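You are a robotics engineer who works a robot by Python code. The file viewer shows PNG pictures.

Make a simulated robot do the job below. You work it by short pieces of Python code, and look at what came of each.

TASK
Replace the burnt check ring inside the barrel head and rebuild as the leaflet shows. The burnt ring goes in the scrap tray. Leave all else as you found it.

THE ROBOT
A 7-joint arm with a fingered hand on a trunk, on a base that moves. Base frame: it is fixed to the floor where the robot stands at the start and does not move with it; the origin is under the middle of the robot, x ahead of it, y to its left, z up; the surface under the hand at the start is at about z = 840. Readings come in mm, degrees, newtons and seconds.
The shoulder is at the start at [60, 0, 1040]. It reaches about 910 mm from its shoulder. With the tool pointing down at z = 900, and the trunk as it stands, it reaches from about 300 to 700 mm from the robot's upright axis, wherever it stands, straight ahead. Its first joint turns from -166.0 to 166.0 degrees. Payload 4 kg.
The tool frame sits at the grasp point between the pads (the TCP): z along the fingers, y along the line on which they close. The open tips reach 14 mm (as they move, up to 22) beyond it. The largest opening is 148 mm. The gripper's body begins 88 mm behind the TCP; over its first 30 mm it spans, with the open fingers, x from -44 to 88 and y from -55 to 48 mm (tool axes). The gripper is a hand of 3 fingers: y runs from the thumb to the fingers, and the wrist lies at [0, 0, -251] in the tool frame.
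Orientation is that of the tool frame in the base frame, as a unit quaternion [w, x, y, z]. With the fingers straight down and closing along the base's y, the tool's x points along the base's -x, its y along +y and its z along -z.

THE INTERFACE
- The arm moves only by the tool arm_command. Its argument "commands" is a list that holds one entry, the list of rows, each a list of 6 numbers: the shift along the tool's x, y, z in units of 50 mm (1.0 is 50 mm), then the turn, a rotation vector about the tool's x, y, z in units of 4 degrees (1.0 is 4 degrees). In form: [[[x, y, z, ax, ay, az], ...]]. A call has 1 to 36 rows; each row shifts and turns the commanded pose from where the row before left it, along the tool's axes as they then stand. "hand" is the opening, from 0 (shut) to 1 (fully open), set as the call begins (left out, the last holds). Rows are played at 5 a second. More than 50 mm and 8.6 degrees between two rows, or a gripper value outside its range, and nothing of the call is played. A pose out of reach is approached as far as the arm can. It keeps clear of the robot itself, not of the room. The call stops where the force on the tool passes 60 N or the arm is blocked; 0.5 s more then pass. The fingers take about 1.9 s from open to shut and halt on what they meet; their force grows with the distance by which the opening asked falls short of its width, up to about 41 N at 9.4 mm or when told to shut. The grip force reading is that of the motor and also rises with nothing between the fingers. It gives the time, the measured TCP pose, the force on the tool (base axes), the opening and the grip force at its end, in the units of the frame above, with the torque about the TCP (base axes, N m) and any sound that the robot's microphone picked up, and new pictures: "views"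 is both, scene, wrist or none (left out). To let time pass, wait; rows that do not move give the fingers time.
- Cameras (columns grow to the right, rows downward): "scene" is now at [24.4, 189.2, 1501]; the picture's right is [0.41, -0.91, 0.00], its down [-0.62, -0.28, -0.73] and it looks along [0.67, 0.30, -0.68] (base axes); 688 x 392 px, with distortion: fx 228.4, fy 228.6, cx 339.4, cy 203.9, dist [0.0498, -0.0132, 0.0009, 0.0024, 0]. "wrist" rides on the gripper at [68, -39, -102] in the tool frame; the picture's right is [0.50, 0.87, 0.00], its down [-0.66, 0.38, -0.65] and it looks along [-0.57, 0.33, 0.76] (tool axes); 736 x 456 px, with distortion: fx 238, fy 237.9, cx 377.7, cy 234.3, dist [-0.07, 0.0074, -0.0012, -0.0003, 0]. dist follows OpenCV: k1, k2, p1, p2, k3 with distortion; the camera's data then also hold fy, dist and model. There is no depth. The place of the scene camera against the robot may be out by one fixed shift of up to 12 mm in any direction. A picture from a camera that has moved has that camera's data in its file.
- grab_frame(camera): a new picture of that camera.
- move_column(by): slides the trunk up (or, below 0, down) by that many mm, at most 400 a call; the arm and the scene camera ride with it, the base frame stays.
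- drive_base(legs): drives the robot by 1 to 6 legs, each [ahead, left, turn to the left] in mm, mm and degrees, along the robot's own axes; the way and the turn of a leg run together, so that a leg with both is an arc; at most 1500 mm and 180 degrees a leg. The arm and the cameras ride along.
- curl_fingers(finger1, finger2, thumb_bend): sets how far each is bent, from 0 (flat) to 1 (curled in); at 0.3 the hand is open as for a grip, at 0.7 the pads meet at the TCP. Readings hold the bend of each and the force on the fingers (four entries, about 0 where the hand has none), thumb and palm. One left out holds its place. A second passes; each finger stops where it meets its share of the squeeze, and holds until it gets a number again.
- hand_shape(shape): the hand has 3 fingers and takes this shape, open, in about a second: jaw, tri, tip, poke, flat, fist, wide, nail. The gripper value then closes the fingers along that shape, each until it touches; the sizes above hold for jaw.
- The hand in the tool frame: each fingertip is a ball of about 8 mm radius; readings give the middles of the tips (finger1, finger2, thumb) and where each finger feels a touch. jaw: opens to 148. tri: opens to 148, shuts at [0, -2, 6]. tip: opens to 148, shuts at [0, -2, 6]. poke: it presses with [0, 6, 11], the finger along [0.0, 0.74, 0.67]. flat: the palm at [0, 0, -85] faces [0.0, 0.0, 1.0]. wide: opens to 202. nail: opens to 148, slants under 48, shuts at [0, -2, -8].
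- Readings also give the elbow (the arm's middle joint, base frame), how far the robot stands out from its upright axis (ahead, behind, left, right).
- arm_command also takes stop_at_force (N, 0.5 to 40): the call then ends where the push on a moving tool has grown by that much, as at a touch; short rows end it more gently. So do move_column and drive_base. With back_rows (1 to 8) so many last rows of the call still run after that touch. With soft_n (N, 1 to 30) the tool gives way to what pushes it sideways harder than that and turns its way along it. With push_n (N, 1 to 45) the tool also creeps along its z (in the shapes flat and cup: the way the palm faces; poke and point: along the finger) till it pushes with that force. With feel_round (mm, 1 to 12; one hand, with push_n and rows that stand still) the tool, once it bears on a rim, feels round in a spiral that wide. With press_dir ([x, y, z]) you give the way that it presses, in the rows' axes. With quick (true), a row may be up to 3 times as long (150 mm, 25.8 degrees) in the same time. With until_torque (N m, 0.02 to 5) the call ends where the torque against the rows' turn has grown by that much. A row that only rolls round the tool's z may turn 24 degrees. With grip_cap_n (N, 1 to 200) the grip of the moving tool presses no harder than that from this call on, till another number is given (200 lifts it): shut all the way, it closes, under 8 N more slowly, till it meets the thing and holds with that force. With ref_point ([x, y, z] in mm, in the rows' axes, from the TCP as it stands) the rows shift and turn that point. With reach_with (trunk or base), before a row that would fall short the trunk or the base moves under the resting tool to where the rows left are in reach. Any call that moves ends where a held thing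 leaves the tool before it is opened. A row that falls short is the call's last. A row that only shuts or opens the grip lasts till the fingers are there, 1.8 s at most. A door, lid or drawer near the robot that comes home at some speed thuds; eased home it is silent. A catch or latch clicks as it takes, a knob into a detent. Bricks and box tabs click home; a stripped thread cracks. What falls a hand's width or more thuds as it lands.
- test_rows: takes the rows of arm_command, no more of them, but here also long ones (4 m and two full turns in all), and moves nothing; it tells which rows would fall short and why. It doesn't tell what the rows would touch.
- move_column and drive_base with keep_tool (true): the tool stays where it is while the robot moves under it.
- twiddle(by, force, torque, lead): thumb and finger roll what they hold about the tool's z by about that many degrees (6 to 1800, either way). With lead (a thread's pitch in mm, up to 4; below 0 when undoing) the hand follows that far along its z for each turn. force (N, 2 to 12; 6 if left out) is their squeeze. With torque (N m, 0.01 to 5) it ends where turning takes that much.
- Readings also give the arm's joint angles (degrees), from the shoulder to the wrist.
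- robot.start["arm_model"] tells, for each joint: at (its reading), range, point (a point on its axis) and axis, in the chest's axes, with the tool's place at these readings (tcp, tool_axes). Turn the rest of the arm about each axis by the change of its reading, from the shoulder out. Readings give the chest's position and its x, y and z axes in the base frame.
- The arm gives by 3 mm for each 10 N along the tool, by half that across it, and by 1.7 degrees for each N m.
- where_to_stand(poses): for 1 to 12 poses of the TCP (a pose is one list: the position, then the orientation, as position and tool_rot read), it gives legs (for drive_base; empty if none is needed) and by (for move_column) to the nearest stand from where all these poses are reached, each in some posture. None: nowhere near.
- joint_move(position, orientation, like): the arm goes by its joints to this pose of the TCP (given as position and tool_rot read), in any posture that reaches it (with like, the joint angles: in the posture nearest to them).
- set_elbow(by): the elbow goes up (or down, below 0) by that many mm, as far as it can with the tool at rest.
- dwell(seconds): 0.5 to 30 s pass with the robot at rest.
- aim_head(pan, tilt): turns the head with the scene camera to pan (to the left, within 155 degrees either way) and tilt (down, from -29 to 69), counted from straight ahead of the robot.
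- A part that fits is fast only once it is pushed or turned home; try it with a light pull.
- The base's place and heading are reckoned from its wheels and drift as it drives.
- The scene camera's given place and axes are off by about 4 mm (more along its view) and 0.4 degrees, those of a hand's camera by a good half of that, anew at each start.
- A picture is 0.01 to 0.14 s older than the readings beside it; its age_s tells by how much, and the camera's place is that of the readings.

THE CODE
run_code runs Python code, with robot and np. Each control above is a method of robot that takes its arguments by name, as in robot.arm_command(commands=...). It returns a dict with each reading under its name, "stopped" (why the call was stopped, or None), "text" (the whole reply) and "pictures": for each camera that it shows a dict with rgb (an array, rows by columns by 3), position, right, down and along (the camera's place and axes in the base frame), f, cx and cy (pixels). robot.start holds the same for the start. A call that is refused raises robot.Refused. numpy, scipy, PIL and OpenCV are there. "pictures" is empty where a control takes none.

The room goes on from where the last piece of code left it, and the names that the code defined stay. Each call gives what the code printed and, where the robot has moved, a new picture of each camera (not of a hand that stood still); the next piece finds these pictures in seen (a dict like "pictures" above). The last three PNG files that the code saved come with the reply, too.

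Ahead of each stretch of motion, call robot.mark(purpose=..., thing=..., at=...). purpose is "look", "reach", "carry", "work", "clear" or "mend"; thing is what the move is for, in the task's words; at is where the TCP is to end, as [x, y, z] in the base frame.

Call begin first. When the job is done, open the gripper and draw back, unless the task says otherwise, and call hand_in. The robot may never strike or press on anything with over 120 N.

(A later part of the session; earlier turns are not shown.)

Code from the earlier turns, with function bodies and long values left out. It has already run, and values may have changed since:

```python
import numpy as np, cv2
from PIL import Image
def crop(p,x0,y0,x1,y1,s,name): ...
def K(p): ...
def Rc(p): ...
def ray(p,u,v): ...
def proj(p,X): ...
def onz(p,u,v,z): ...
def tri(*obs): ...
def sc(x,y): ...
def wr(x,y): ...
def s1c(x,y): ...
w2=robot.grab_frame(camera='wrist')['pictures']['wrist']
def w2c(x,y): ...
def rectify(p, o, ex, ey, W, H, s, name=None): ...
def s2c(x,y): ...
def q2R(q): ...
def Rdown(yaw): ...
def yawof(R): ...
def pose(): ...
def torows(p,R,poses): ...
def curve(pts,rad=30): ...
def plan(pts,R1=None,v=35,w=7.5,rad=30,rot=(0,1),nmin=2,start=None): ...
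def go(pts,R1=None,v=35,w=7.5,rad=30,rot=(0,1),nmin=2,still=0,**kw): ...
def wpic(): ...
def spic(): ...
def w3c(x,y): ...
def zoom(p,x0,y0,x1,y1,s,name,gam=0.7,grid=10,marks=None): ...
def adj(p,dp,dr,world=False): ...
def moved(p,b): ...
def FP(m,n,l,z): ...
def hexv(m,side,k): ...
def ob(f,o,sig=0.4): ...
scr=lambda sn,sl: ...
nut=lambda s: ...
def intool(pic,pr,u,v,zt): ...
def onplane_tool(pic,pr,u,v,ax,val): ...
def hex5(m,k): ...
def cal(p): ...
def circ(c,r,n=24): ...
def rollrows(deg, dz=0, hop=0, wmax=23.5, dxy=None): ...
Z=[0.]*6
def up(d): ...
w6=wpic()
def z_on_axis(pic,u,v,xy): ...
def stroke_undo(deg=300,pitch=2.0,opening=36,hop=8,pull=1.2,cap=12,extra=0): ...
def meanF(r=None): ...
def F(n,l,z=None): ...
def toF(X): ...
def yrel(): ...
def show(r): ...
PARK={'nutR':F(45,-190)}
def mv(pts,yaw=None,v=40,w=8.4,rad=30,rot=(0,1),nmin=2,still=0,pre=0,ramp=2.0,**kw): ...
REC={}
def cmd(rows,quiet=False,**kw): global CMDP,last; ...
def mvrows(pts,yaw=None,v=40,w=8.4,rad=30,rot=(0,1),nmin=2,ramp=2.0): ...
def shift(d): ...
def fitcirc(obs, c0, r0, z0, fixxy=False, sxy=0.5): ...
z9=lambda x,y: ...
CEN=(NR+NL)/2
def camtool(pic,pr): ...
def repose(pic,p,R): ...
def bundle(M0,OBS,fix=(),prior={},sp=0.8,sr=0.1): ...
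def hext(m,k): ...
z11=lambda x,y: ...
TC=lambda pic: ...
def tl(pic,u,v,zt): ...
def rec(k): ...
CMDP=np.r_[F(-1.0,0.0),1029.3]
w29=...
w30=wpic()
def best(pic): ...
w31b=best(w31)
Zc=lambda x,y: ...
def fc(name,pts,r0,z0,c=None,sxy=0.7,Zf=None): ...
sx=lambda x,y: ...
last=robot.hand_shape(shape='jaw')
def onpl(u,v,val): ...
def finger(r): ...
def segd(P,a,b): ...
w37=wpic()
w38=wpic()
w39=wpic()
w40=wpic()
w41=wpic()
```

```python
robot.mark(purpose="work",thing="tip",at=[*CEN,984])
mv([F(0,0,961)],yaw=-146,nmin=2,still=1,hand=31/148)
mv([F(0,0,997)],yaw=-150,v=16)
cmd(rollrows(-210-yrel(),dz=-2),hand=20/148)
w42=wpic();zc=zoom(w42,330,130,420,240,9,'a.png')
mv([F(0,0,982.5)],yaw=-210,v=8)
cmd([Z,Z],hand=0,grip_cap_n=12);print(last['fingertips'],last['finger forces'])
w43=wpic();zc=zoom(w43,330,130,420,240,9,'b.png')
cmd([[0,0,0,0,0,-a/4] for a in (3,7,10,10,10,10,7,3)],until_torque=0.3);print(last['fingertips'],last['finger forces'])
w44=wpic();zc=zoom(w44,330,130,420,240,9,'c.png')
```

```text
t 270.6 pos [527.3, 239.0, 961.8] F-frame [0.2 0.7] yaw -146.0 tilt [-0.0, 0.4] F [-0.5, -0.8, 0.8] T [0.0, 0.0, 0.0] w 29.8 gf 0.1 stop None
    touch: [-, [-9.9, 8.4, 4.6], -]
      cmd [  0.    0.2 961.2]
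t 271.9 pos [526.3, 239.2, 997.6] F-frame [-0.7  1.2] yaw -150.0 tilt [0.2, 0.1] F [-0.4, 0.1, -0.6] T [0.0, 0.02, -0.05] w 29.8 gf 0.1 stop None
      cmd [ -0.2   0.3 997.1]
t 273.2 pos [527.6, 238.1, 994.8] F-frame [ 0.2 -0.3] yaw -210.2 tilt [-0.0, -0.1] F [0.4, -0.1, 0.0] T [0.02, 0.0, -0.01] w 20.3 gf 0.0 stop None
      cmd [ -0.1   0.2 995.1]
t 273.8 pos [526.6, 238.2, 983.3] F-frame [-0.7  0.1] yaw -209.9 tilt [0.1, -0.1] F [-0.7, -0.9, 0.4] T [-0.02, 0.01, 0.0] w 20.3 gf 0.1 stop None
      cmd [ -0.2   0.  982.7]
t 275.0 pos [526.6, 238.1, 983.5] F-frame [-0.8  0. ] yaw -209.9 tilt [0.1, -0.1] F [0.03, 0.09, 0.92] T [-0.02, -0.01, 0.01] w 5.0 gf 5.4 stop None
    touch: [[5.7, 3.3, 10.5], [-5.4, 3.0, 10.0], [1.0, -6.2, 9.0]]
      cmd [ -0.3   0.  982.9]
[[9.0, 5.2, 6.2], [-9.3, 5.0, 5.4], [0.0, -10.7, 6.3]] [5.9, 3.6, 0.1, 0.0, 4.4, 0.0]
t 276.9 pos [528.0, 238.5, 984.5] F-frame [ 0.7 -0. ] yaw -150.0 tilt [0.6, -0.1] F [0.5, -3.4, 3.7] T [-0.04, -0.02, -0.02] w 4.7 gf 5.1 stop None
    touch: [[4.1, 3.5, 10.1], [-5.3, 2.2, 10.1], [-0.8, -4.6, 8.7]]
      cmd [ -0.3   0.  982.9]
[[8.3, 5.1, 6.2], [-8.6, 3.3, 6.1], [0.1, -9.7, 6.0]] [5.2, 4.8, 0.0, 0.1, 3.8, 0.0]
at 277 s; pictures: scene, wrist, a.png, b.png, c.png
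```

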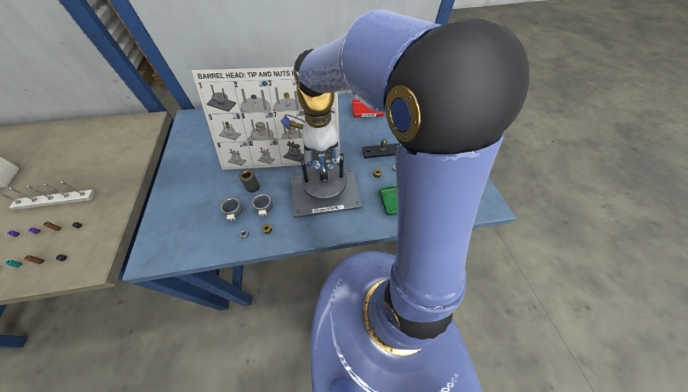

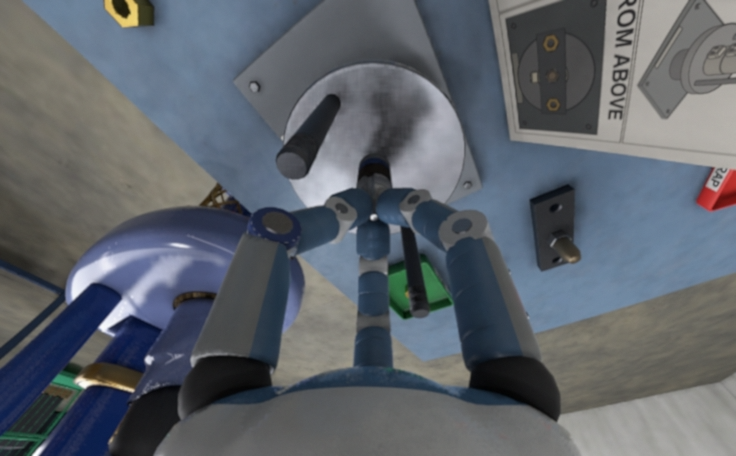

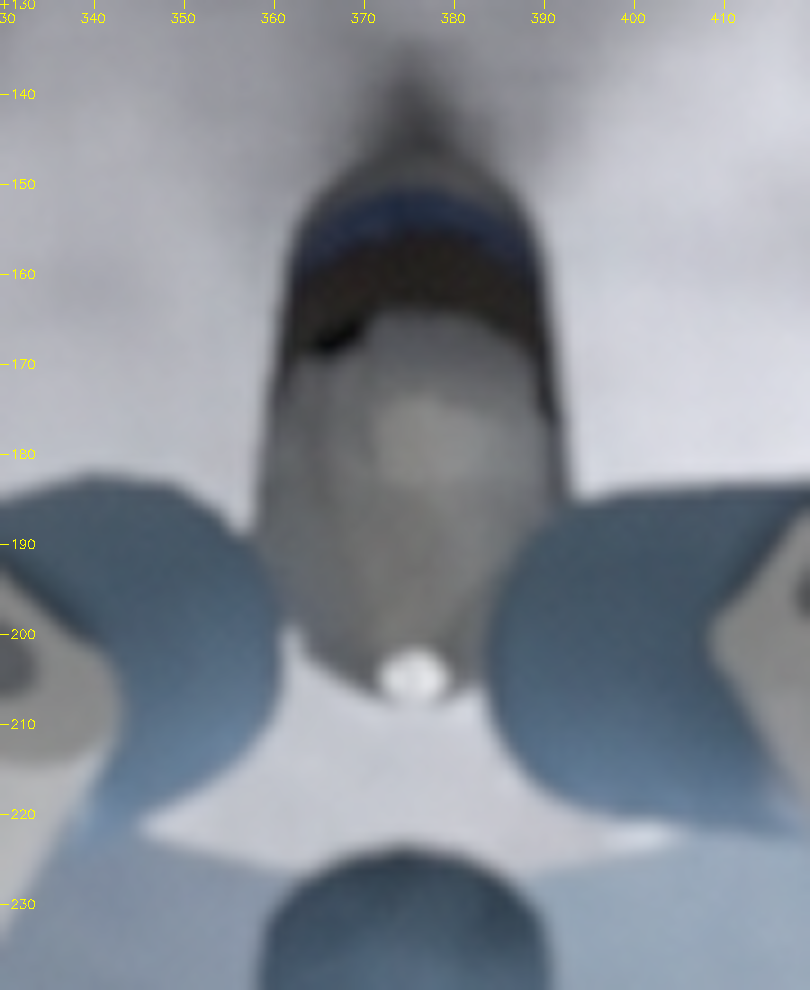

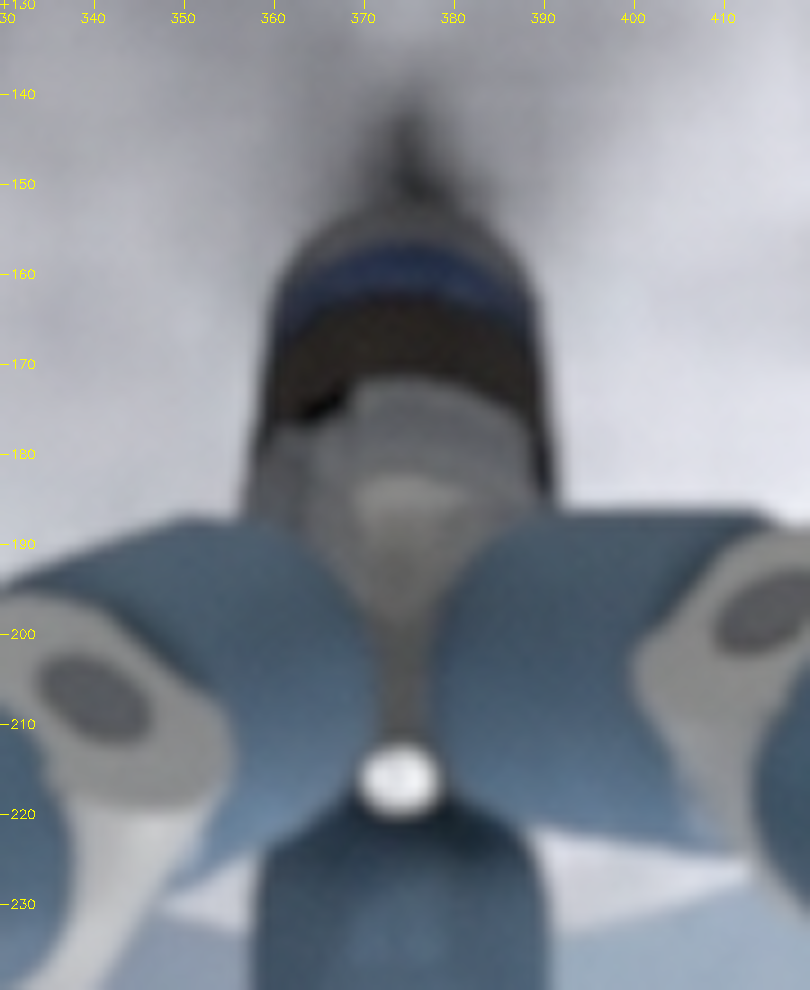

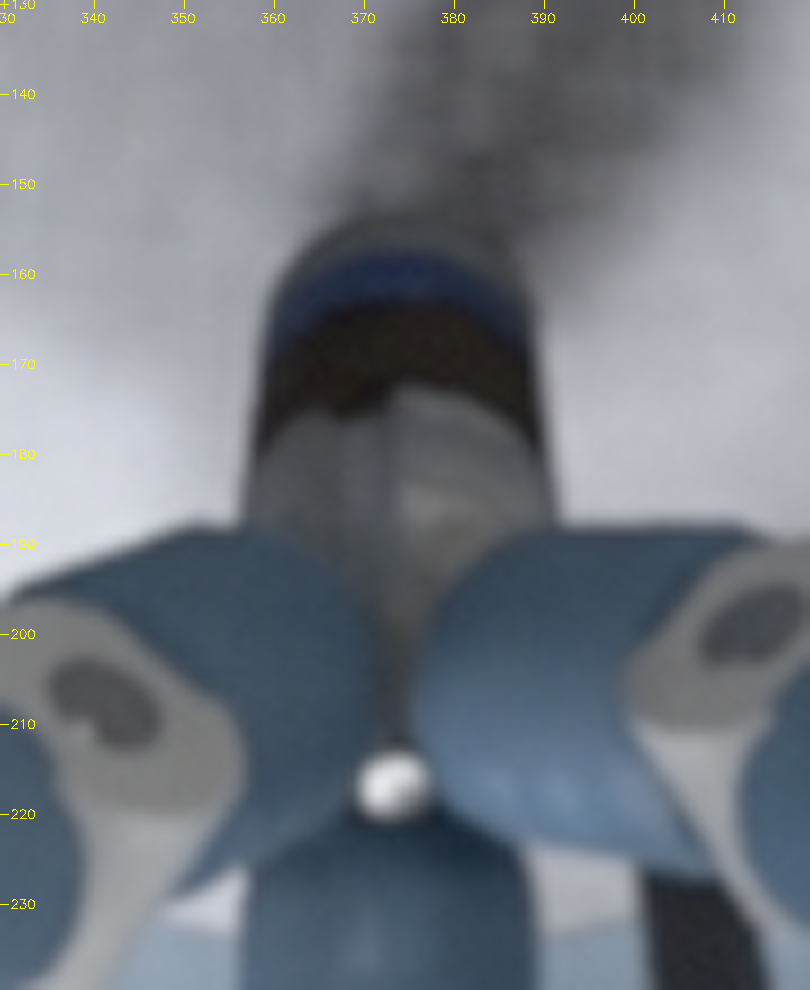

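```python
cmd(rollrows(240,dz=0.8,wmax=18)+[Z],until_torque=0.3);print(last['fingertips'],last['finger forces'])
w45=wpic();zc=zoom(w45,330,130,420,240,9,'c.png')
```

```text
t 280.3 pos [527.5, 237.7, 985.7] F-frame [-0.  -0.6] yaw 90.1 tilt [0.2, 0.1] F [0.8, -0.7, 3.5] T [-0.01, -0.02, -0.04] w 4.6 gf 5.5 stop None
    touch: [[4.8, 2.3, 10.1], [-3.7, 3.0, 9.6], [-0.6, -5.5, 8.4]]
      cmd [ -0.3   0.  983.7]
[[9.1, 3.3, 6.4], [-8.6, 4.6, 4.4], [0.1, -9.7, 6.0]] [5.2, 4.0, 0.0, 0.1, 4.7, 0.0]
at 280 s; pictures: scene, wrist, c.png
```

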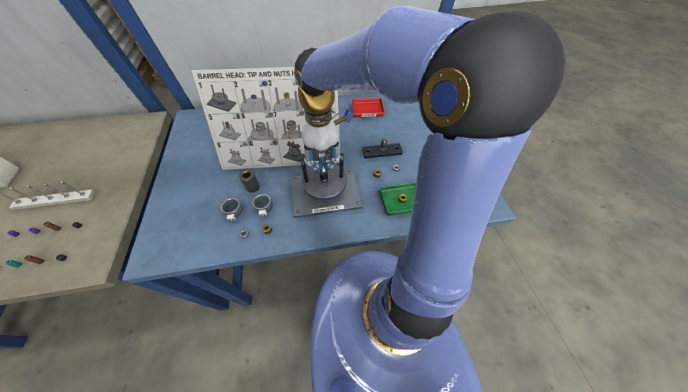

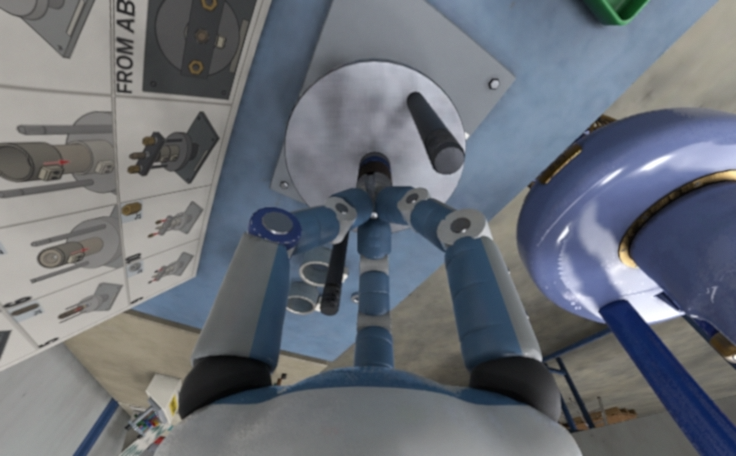

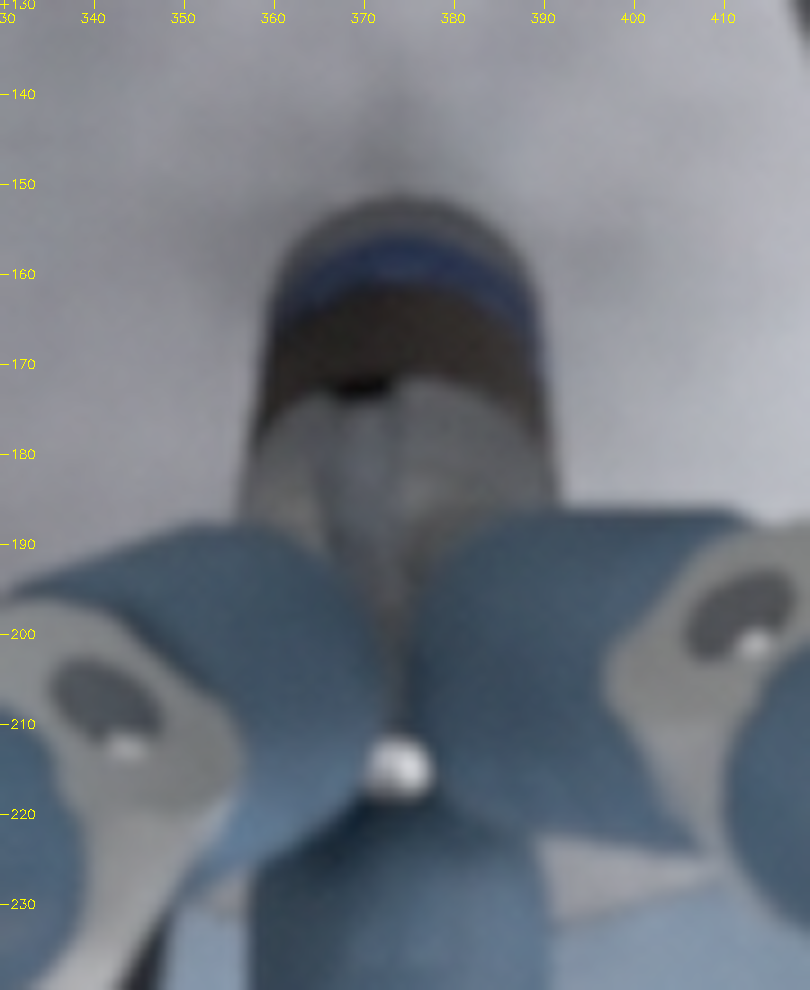

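```python
def cone_stroke(sgn,z0,dz,opening=17):
    # sgn +1: undo (counter-clockwise), -1: do up
    cmd([up(2),up(993.5+(z0-982.5)-CMDP[2]-2)]+rollrows(-sgn*300),hand=opening/148,quiet=True)
    mv([F(0,0,z0)],yaw=-210 if sgn>0 else 90,v=8,quiet=True)
    cmd([Z],hand=0,grip_cap_n=12,quiet=True)
    a=wpic()
    cmd(rollrows(sgn*300,dz=dz,wmax=20)+[Z],until_torque=0.3)
    return a,wpic()
def strip(ps,name,box=(345,140,405,230),s=5):
    ims=[]
    for p in ps:
        im=cv2.resize(p['rgb'][box[1]:box[3],box[0]:box[2]].astype(np.float32)/255,None,fx=s,fy=s,interpolation=cv2.INTER_CUBIC);ims.append((np.clip(im,0,1)**0.6*255).astype(np.uint8))
    rows_=[np.hstack(ims[i:i+4]+[np.zeros_like(ims[0])]*(4-len(ims[i:i+4]))) for i in range(0,len(ims),4)]
    Image.fromarray(np.vstack(rows_)).save(name)
ps=[w43,w45]
for i in range(3):
    ps+=cone_stroke(1,983.7+1.2*i,1.1)
    if last['stopped']: break
strip(ps,'a.png')
```

```text
t 289.7 pos [528.0, 238.0, 987.7] F-frame [ 0.5 -0.5] yaw 90.4 tilt [0.3, -0.1] F [-2.9, -1.7, 5.7] T [-0.08, 0.02, -0.03] w 4.2 gf 5.3 stop None
    touch: [[6.2, 1.5, 12.2], [-4.4, 2.2, 11.2], [0.2, -4.3, 9.4]]
      cmd [ -0.1  -1.  985.3]
t 299.3 pos [527.7, 237.6, 986.6] F-frame [ 0.1 -0.8] yaw 90.3 tilt [0.0, -0.0] F [-0.3, -2.2, 2.7] T [-0.03, -0.05, -0.02] w 6.5 gf 5.0 stop None
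    touch: [[5.5, 1.2, 9.9], [-4.2, 3.0, 9.4], [-0.5, -4.2, 8.4]]
      cmd [  0.6  -0.2 985.5]
t 309.0 pos [528.5, 238.6, 991.1] F-frame [ 1.2 -0.1] yaw 90.3 tilt [0.2, 0.1] F [1.3, 0.5, 3.9] T [0.01, -0.01, 0.01] w 3.2 gf 5.3 stop None
    touch: [[4.2, 2.0, 8.3], [-2.9, 3.3, 9.6], [0.1, -2.8, 9.7]]
      cmd [ -0.6   0.9 987.5]
at 309 s; pictures: scene, wrist, a.png
```

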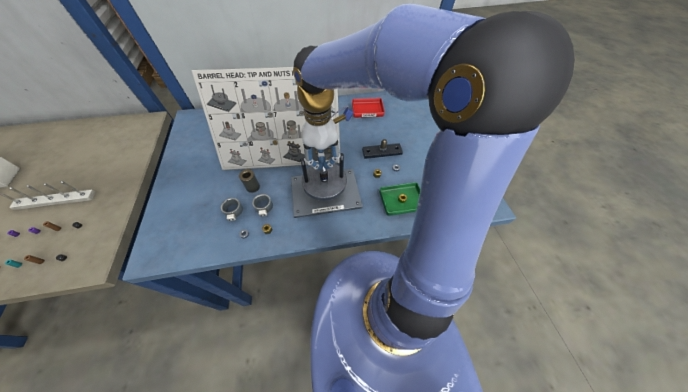

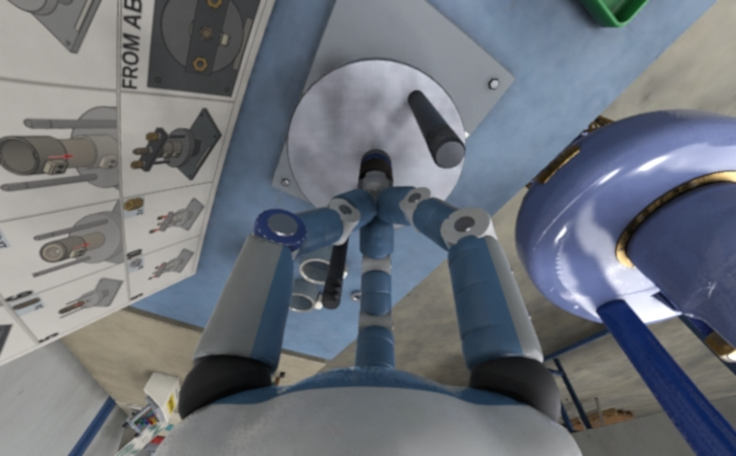

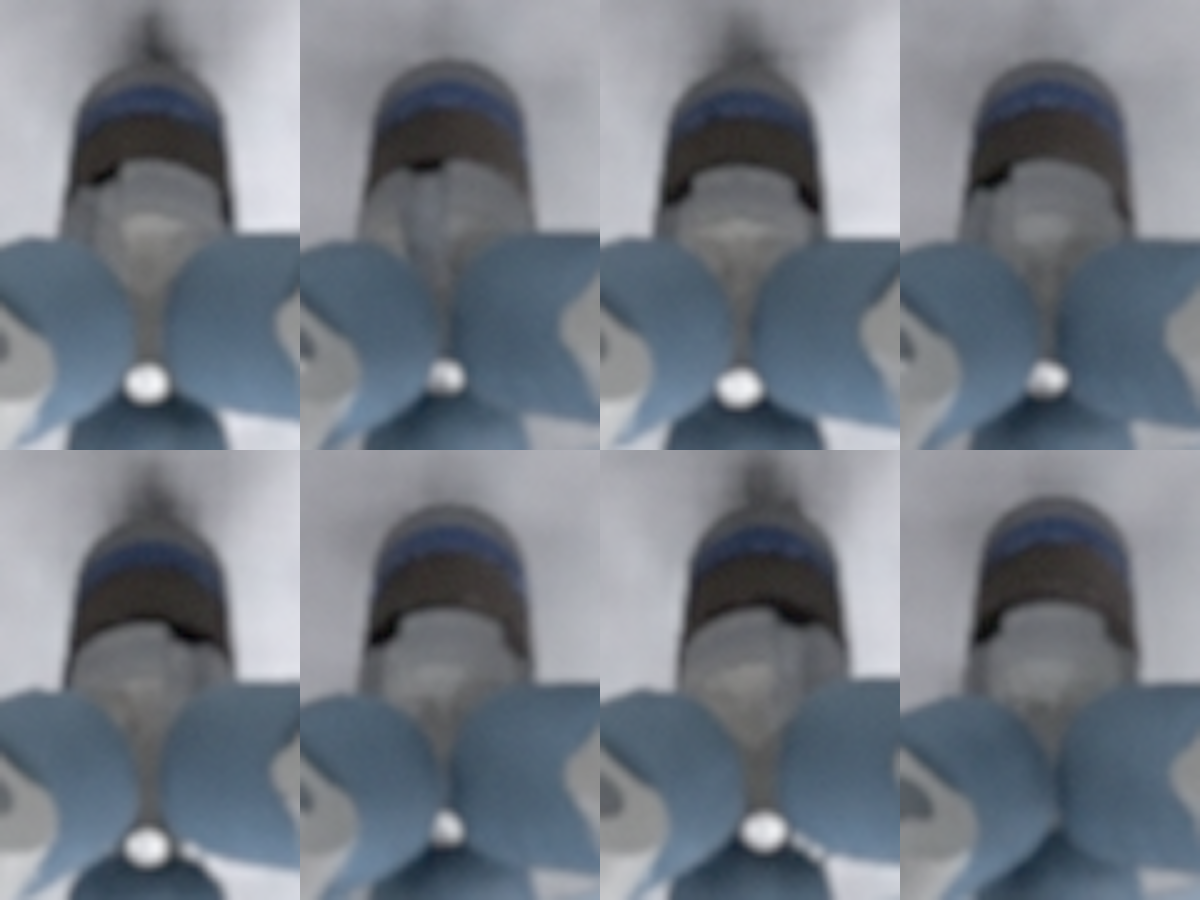

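```python
from scipy.ndimage import map_coordinates,gaussian_filter1d
def stack_edges(p,u=None):
    im=p['rgb'].astype(float);out=[]
    vs=np.arange(140,190,0.1)
    for du in (-2,0,2,4):
        uu=374.5+du
        pr=np.array([map_coordinates(im[...,c],[vs,np.full_like(vs,uu)],order=3) for c in range(3)])
        bl=gaussian_filter1d(pr[2]-pr[0],4);g=gaussian_filter1d(pr[1],4)
        k=np.argmax(bl);db=np.gradient(bl)
        e1=vs[k-60+np.argmax(db[k-60:k])];e2=vs[k+np.argmin(db[k:k+60])]
        j=int((e2+5-140)*10);e3=vs[j+np.argmax(np.gradient(g)[j:j+110])]
        out.append([e1,e2,e3])
    return np.array(out)
def rise(p):
    e=stack_edges(p);T=TC(p);res=[]
    for a in e:
        zz=[]
        for v in a:
            o,d=ray(T,374.5,v);c=np.array([68,-39.3])/78.54*12.2;t=(c-o[:2])@d[:2]/(d[:2]@d[:2]);zz.append(-(o+t*d)[2])
        res.append(zz[2]-zz[1])
    return np.round(res,1)
for nm,p in zip(['w37','w38','w42']+['p%d'%i for i in range(8)],[w37,w38,w42]+ps): print(nm,rise(p),stack_edges(p)[1])
```

```text
w37 [20.5 18.7 17.2 15.3] [156.6 162.2 174.7]
w38 [15.5 15.  15.1 14.2] [155.6 161.1 170.8]
w42 [14.4 15.6 16.4 16. ] [150.5 155.  164.1]
p0 [15.5 15.2 14.3 15.2] [156.8 161.7 171.6]
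p1 [19.6 16.9 16.5 15.9] [155.7 161.  172. ]
p2 [15.4 16.1 15.6 15.5] [157.3 162.5 173.2]
p3 [17.1 16.8 17.3 16.9] [156.1 160.8 171.7]
p4 [17.8 17.9 17.6 21.3] [157.6 162.3 174.3]
p5 [18.2 19.6 18.8 19. ] [154.6 159.  171.5]
p6 [18.6 18.2 17.4 18.5] [154.6 159.9 171.6]
p7 [20.3 20.1 19.2 20.7] [153.  157.7 170.3]
at 309 s; pictures: none, as the robot has not moved
```

```python
robot.mark(purpose="reach",thing="tip",at=[*CEN,966])
CMDP[2]=989.5
mv([F(0,0,988),],yaw=90,nmin=1,still=1,hand=32/148,quiet=True)
mv([F(0,0,966)],yaw=90,v=8)
cmd([Z,Z],hand=0,grip_cap_n=12);print(last['fingertips'],last['finger forces'])
rec('tip_free')
PARK['tip']=F(-135,60)
robot.mark(purpose="carry",thing="tip",at=[*PARK['tip'],854])
cmd([up(1.5),up(2.5),up(4),up(5),up(5),up(5)],stop_at_force=4)
w46=wpic();zc=zoom(w46,310,130,440,280,8,'a.png')
```

```text
t 311.3 pos [527.1, 238.2, 964.6] F-frame [-0.3 -0. ] yaw 89.8 tilt [0.3, 0.0] F [-0.2, 0.2, -0.3] T [0.0, 0.01, 0.0] w 33.3 gf 0.0 stop None
      cmd [ -0.1  -0.  965.6]
t 312.6 pos [527.1, 238.4, 964.2] F-frame [-0.2  0.2] yaw 89.8 tilt [0.2, 0.0] F [-0.33, 0.11, 0.26] T [-0.01, 0.03, 0.01] w 20.7 gf 11.7 stop None
    touch: [[10.0, 5.8, 5.5], [-9.7, 5.0, 6.9], [0.5, -11.9, 5.2]]
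      cmd [ -0.1   0.  965.3]
[[13.8, 9.6, 5.0], [-13.8, 8.6, 6.1], [0.1, -16.9, 4.7]] [10.8, 11.2, 0.1, 0.1, 9.1, 0.0]
t 314.3 pos [527.4, 238.7, 988.8] F-frame [0.2 0.4] yaw 89.8 tilt [0.3, 0.0] F [0.3, 0.7, -0.5] T [-0.01, 0.01, 0.01] w 20.7 gf 11.9 stop None
    touch: [[9.9, 4.7, 5.1], [-10.5, 5.5, 5.7], [-0.3, -11.8, 5.0]]
      cmd [ -0.1   0.1 988.4]
at 314 s; pictures: scene, wrist, a.png
```

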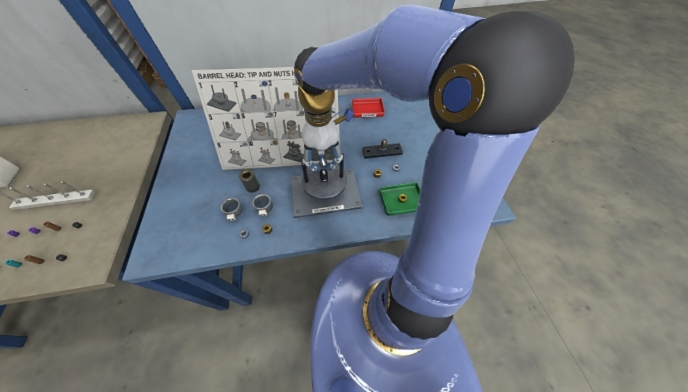

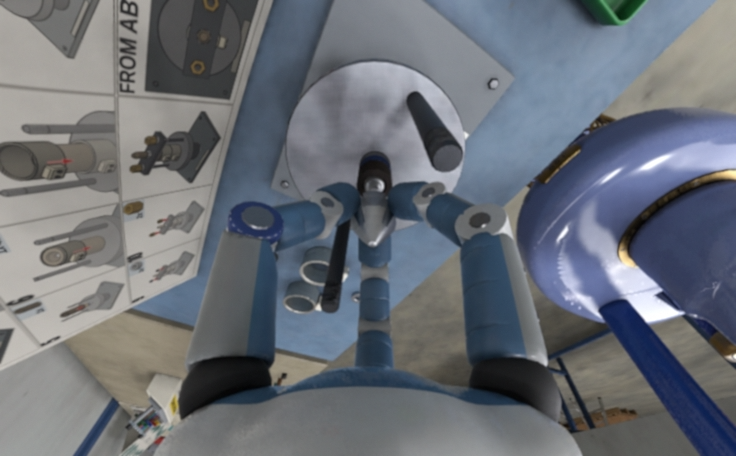

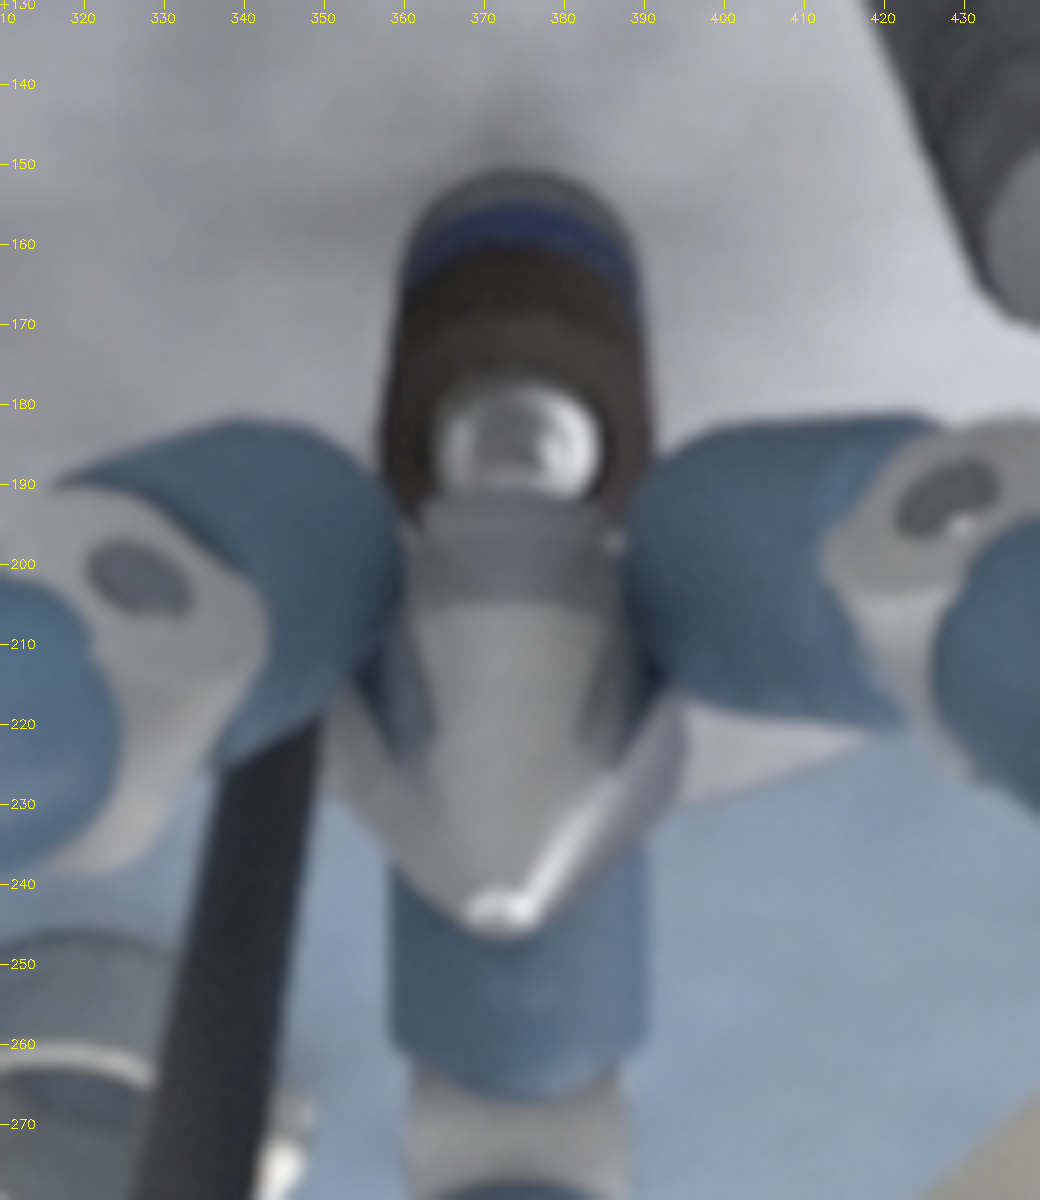

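```python
T=TC(w46)
def tz(p,u,v,r):
    o,d=ray(TC(p),u,v);c=np.array([68,-39.3])/78.54*r;t=(c-o[:2])@d[:2]/(d[:2]@d[:2]);return (o+t*d)[2]
print('tip bottom in tool',tz(w46,373.5,190.5,12.2),'apex',tz(w46,372.5,243,0),'spindle top',988.6-tz(w46,374,185.5,0))
mv([F(0,0,1032),F(-120,30,1020),F(-135,60,950),F(-135,60,862)],yaw=30,rad=30,v=30,rot=(0.1,0.95))
cmd([up(-2.5)]*6,stop_at_force=2)
rec('tip_park')
zc=zoom(REC['tip_park']['pic'],310,130,440,280,8,'a.png')
```

```text
tip bottom in tool 13.299044912010558 apex -17.032465418378536 spindle top 947.8643235803573
t 317.3 pos [380.9, 254.4, 862.3] F-frame [-135.    58.9] yaw 30.5 tilt [-0.4, 0.1] F [-0.1, 0.6, -0.6] T [0.02, -0.02, -0.01] w 20.7 gf 12.3 stop None
    touch: [[9.8, 4.6, 4.9], [-9.9, 5.4, 4.5], [0.1, -13.3, 4.7]]
      cmd [-135.    59.7  862.1]
t 318.8 pos [380.8, 255.2, 856.0] F-frame [-134.9   59.7] yaw 30.5 tilt [-0.3, 0.1] F [0.0, -0.5, 0.2] T [0.0, -0.01, -0.01] w 21.0 gf 11.9 stop stopped in row 5: the force on the tool changed by as much as was asked; the commanded pose now lies on the row's line, as far along as the tool got
    touch: [[10.8, 5.0, 5.0], [-9.2, 5.6, 5.1], [0.1, -13.0, 4.7]]
    stopped in row 5: the force on the tool changed by as much as was asked; the commanded pose now lies on the row's line, as far along as the tool got
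      cmd [-135.    59.8  856. ]
at 319 s; pictures: scene, wrist, a.png
```

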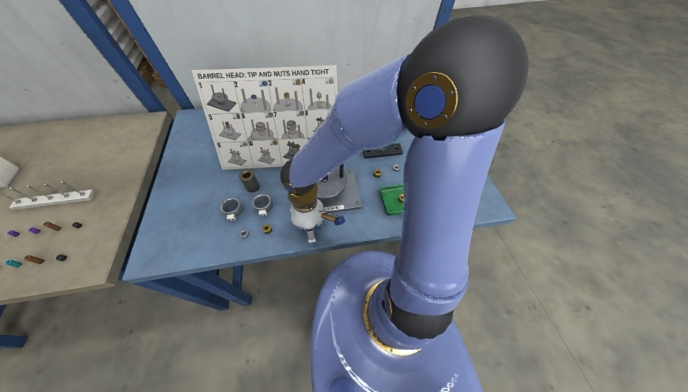

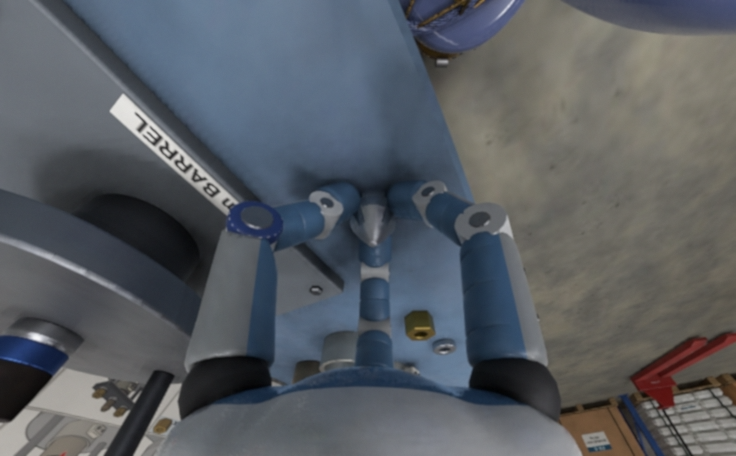

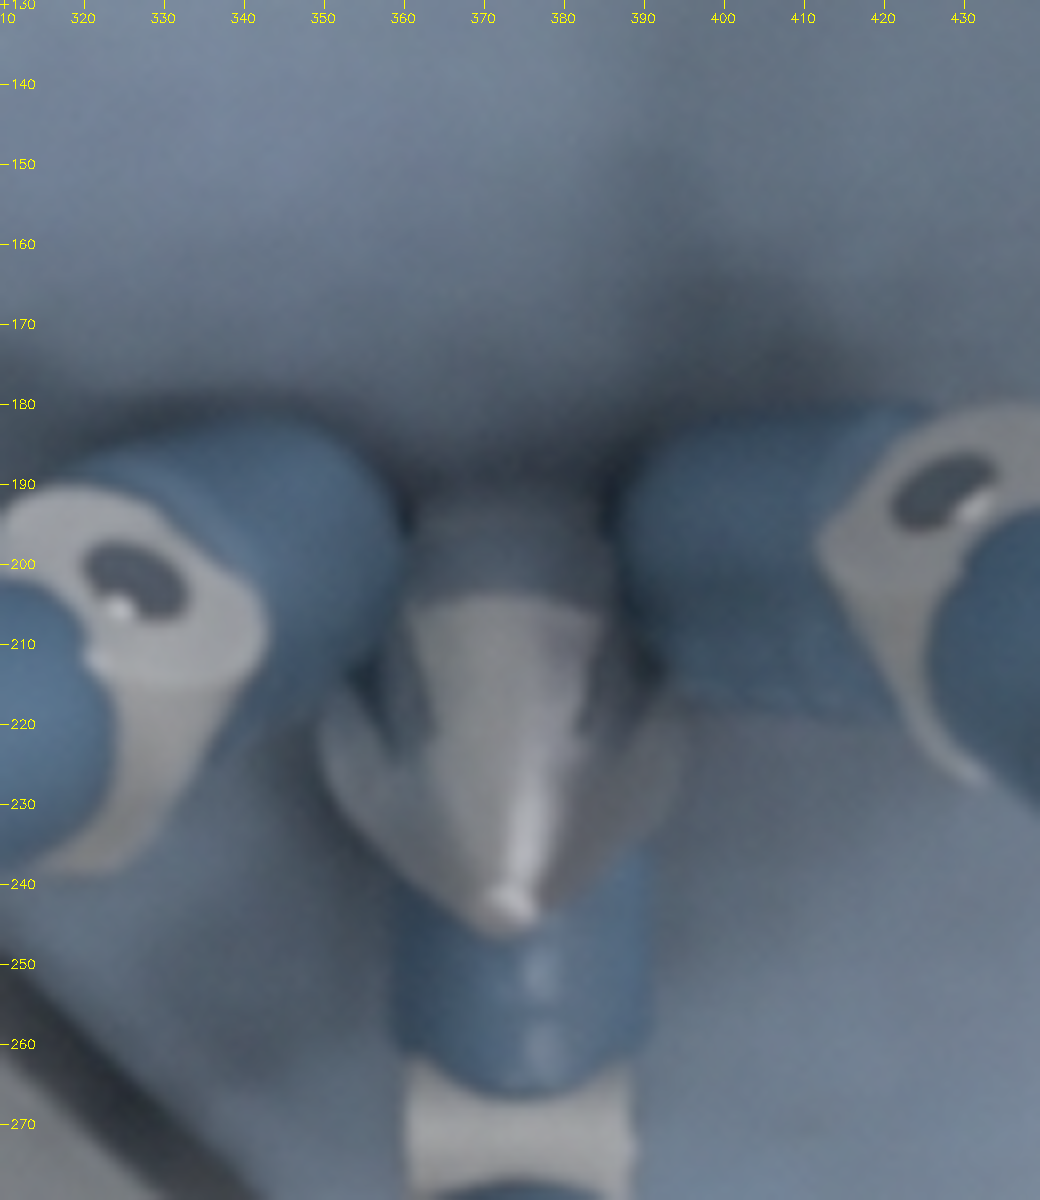

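```python
zoom(REC['tip_park']['pic'],0,290,130,456,7,'c.png')
robot.mark(purpose="clear",thing="tip",at=[*F(-135,60),900])
cmd([Z,Z,up(6),up(16)],hand=34/148)
robot.mark(purpose="reach",thing="burnt check ring",at=[*CEN,947])
mv([F(-135,60,960),F(-110,30,1035),F(0,0,1035),F(0,0,975)],yaw=-30,rad=30,v=34,rot=(0,0.7),still=1)
w47=wpic();w47b=best(w47);zc=zoom(w47,330,130,420,240,10,'a.png');zd=zoom(w47,20,20,150,140,9,'b.png')
```

```text
t 320.9 pos [378.9, 254.0, 875.9] F-frame [-137.1   59.1] yaw 30.5 tilt [-0.2, 0.2] F [-0.3, 0.1, 0.9] T [0.03, -0.01, -0.03] w 32.3 gf 0.2 stop None
      cmd [-135.5   59.5  877.5]
t 324.1 pos [527.6, 236.9, 973.3] F-frame [-0.2 -1.4] yaw -30.3 tilt [-0.0, -0.2] F [-0.4, 0.8, -1.0] T [0.03, 0.01, 0.0] w 35.6 gf 0.2 stop None
      cmd [ -0.   -0.4 974.6]
at 324 s; pictures: scene, wrist, c.png, a.png, b.png
```

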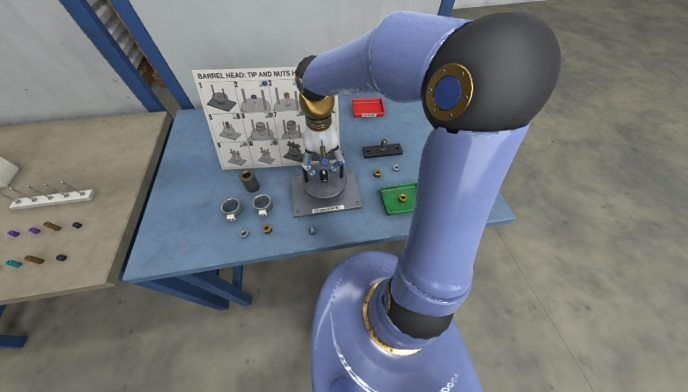

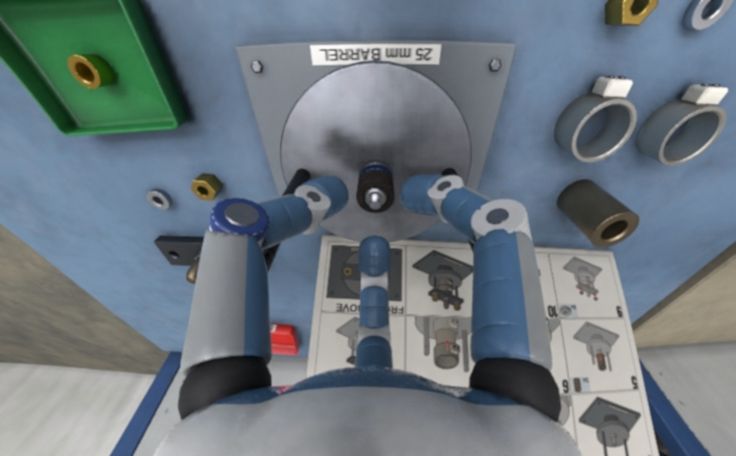

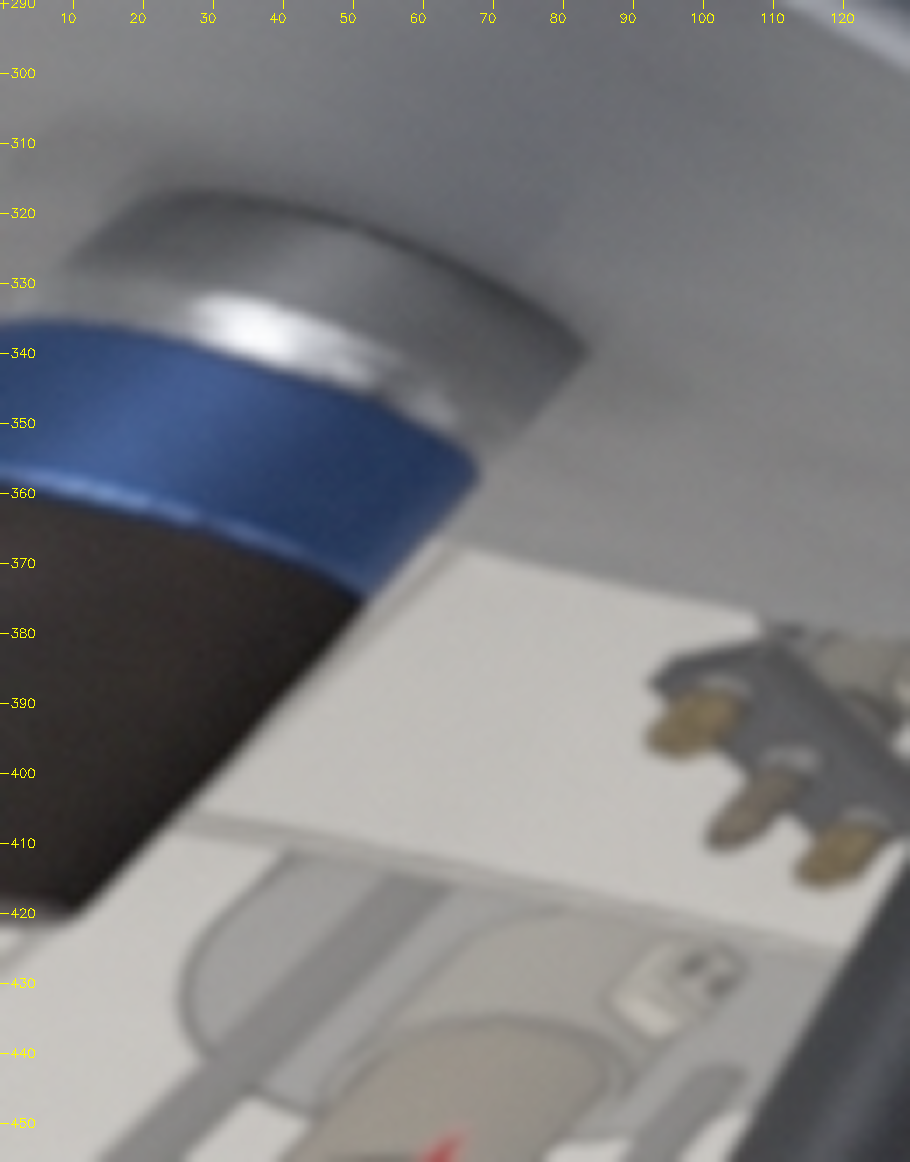

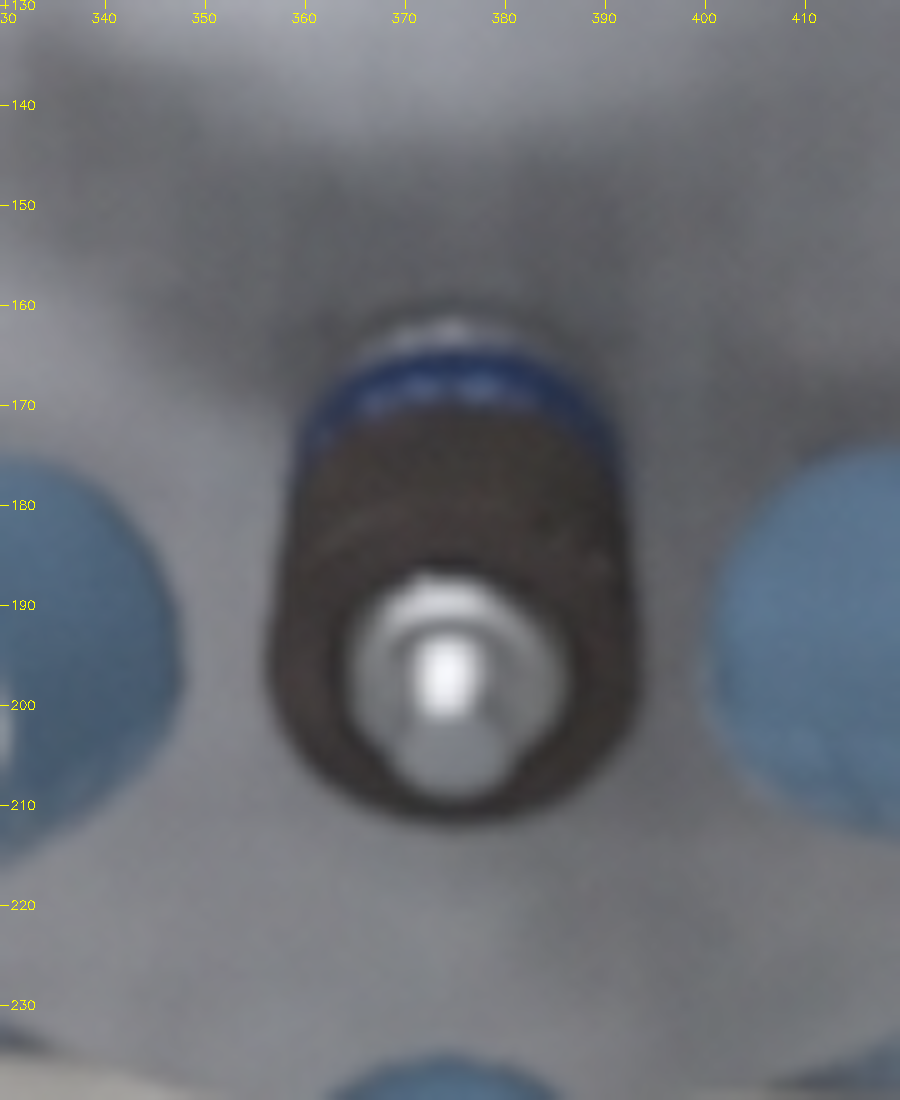

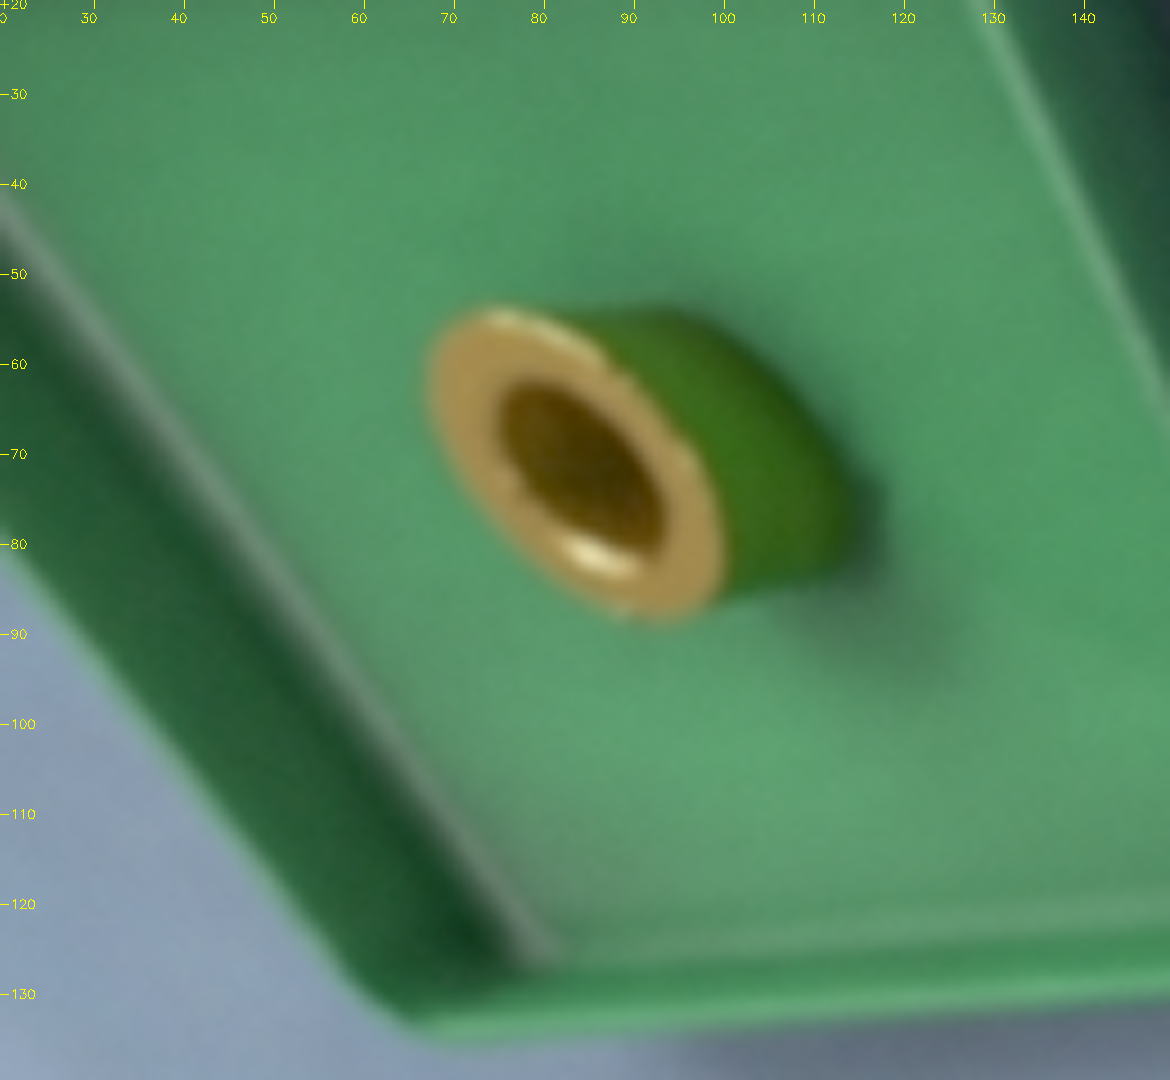

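```python
za=zoom(w29,315,310,440,385,9,'a.png');s47=spic();zb=zoom(s47,345,92,392,122,20,'b.png');w30b=repose(w30,REC['plate_park']['cmd2'],REC['plate_park']['R']);ze=zoom(w2,215,215,290,285,12,'c.png')
print('new ring',tri((cal(w47b),)+zd(577,468)[1:],(cal(w31b),134.3,63.2),(cal(w6),569.5,91.2),(cal(w2),313,16.5)))
```

```text
new ring (array([530.6, -12.3, 863.1]), [0.8, 1.2, 0.7, 1.1])
at 324 s; pictures: a.png, b.png, c.png
```

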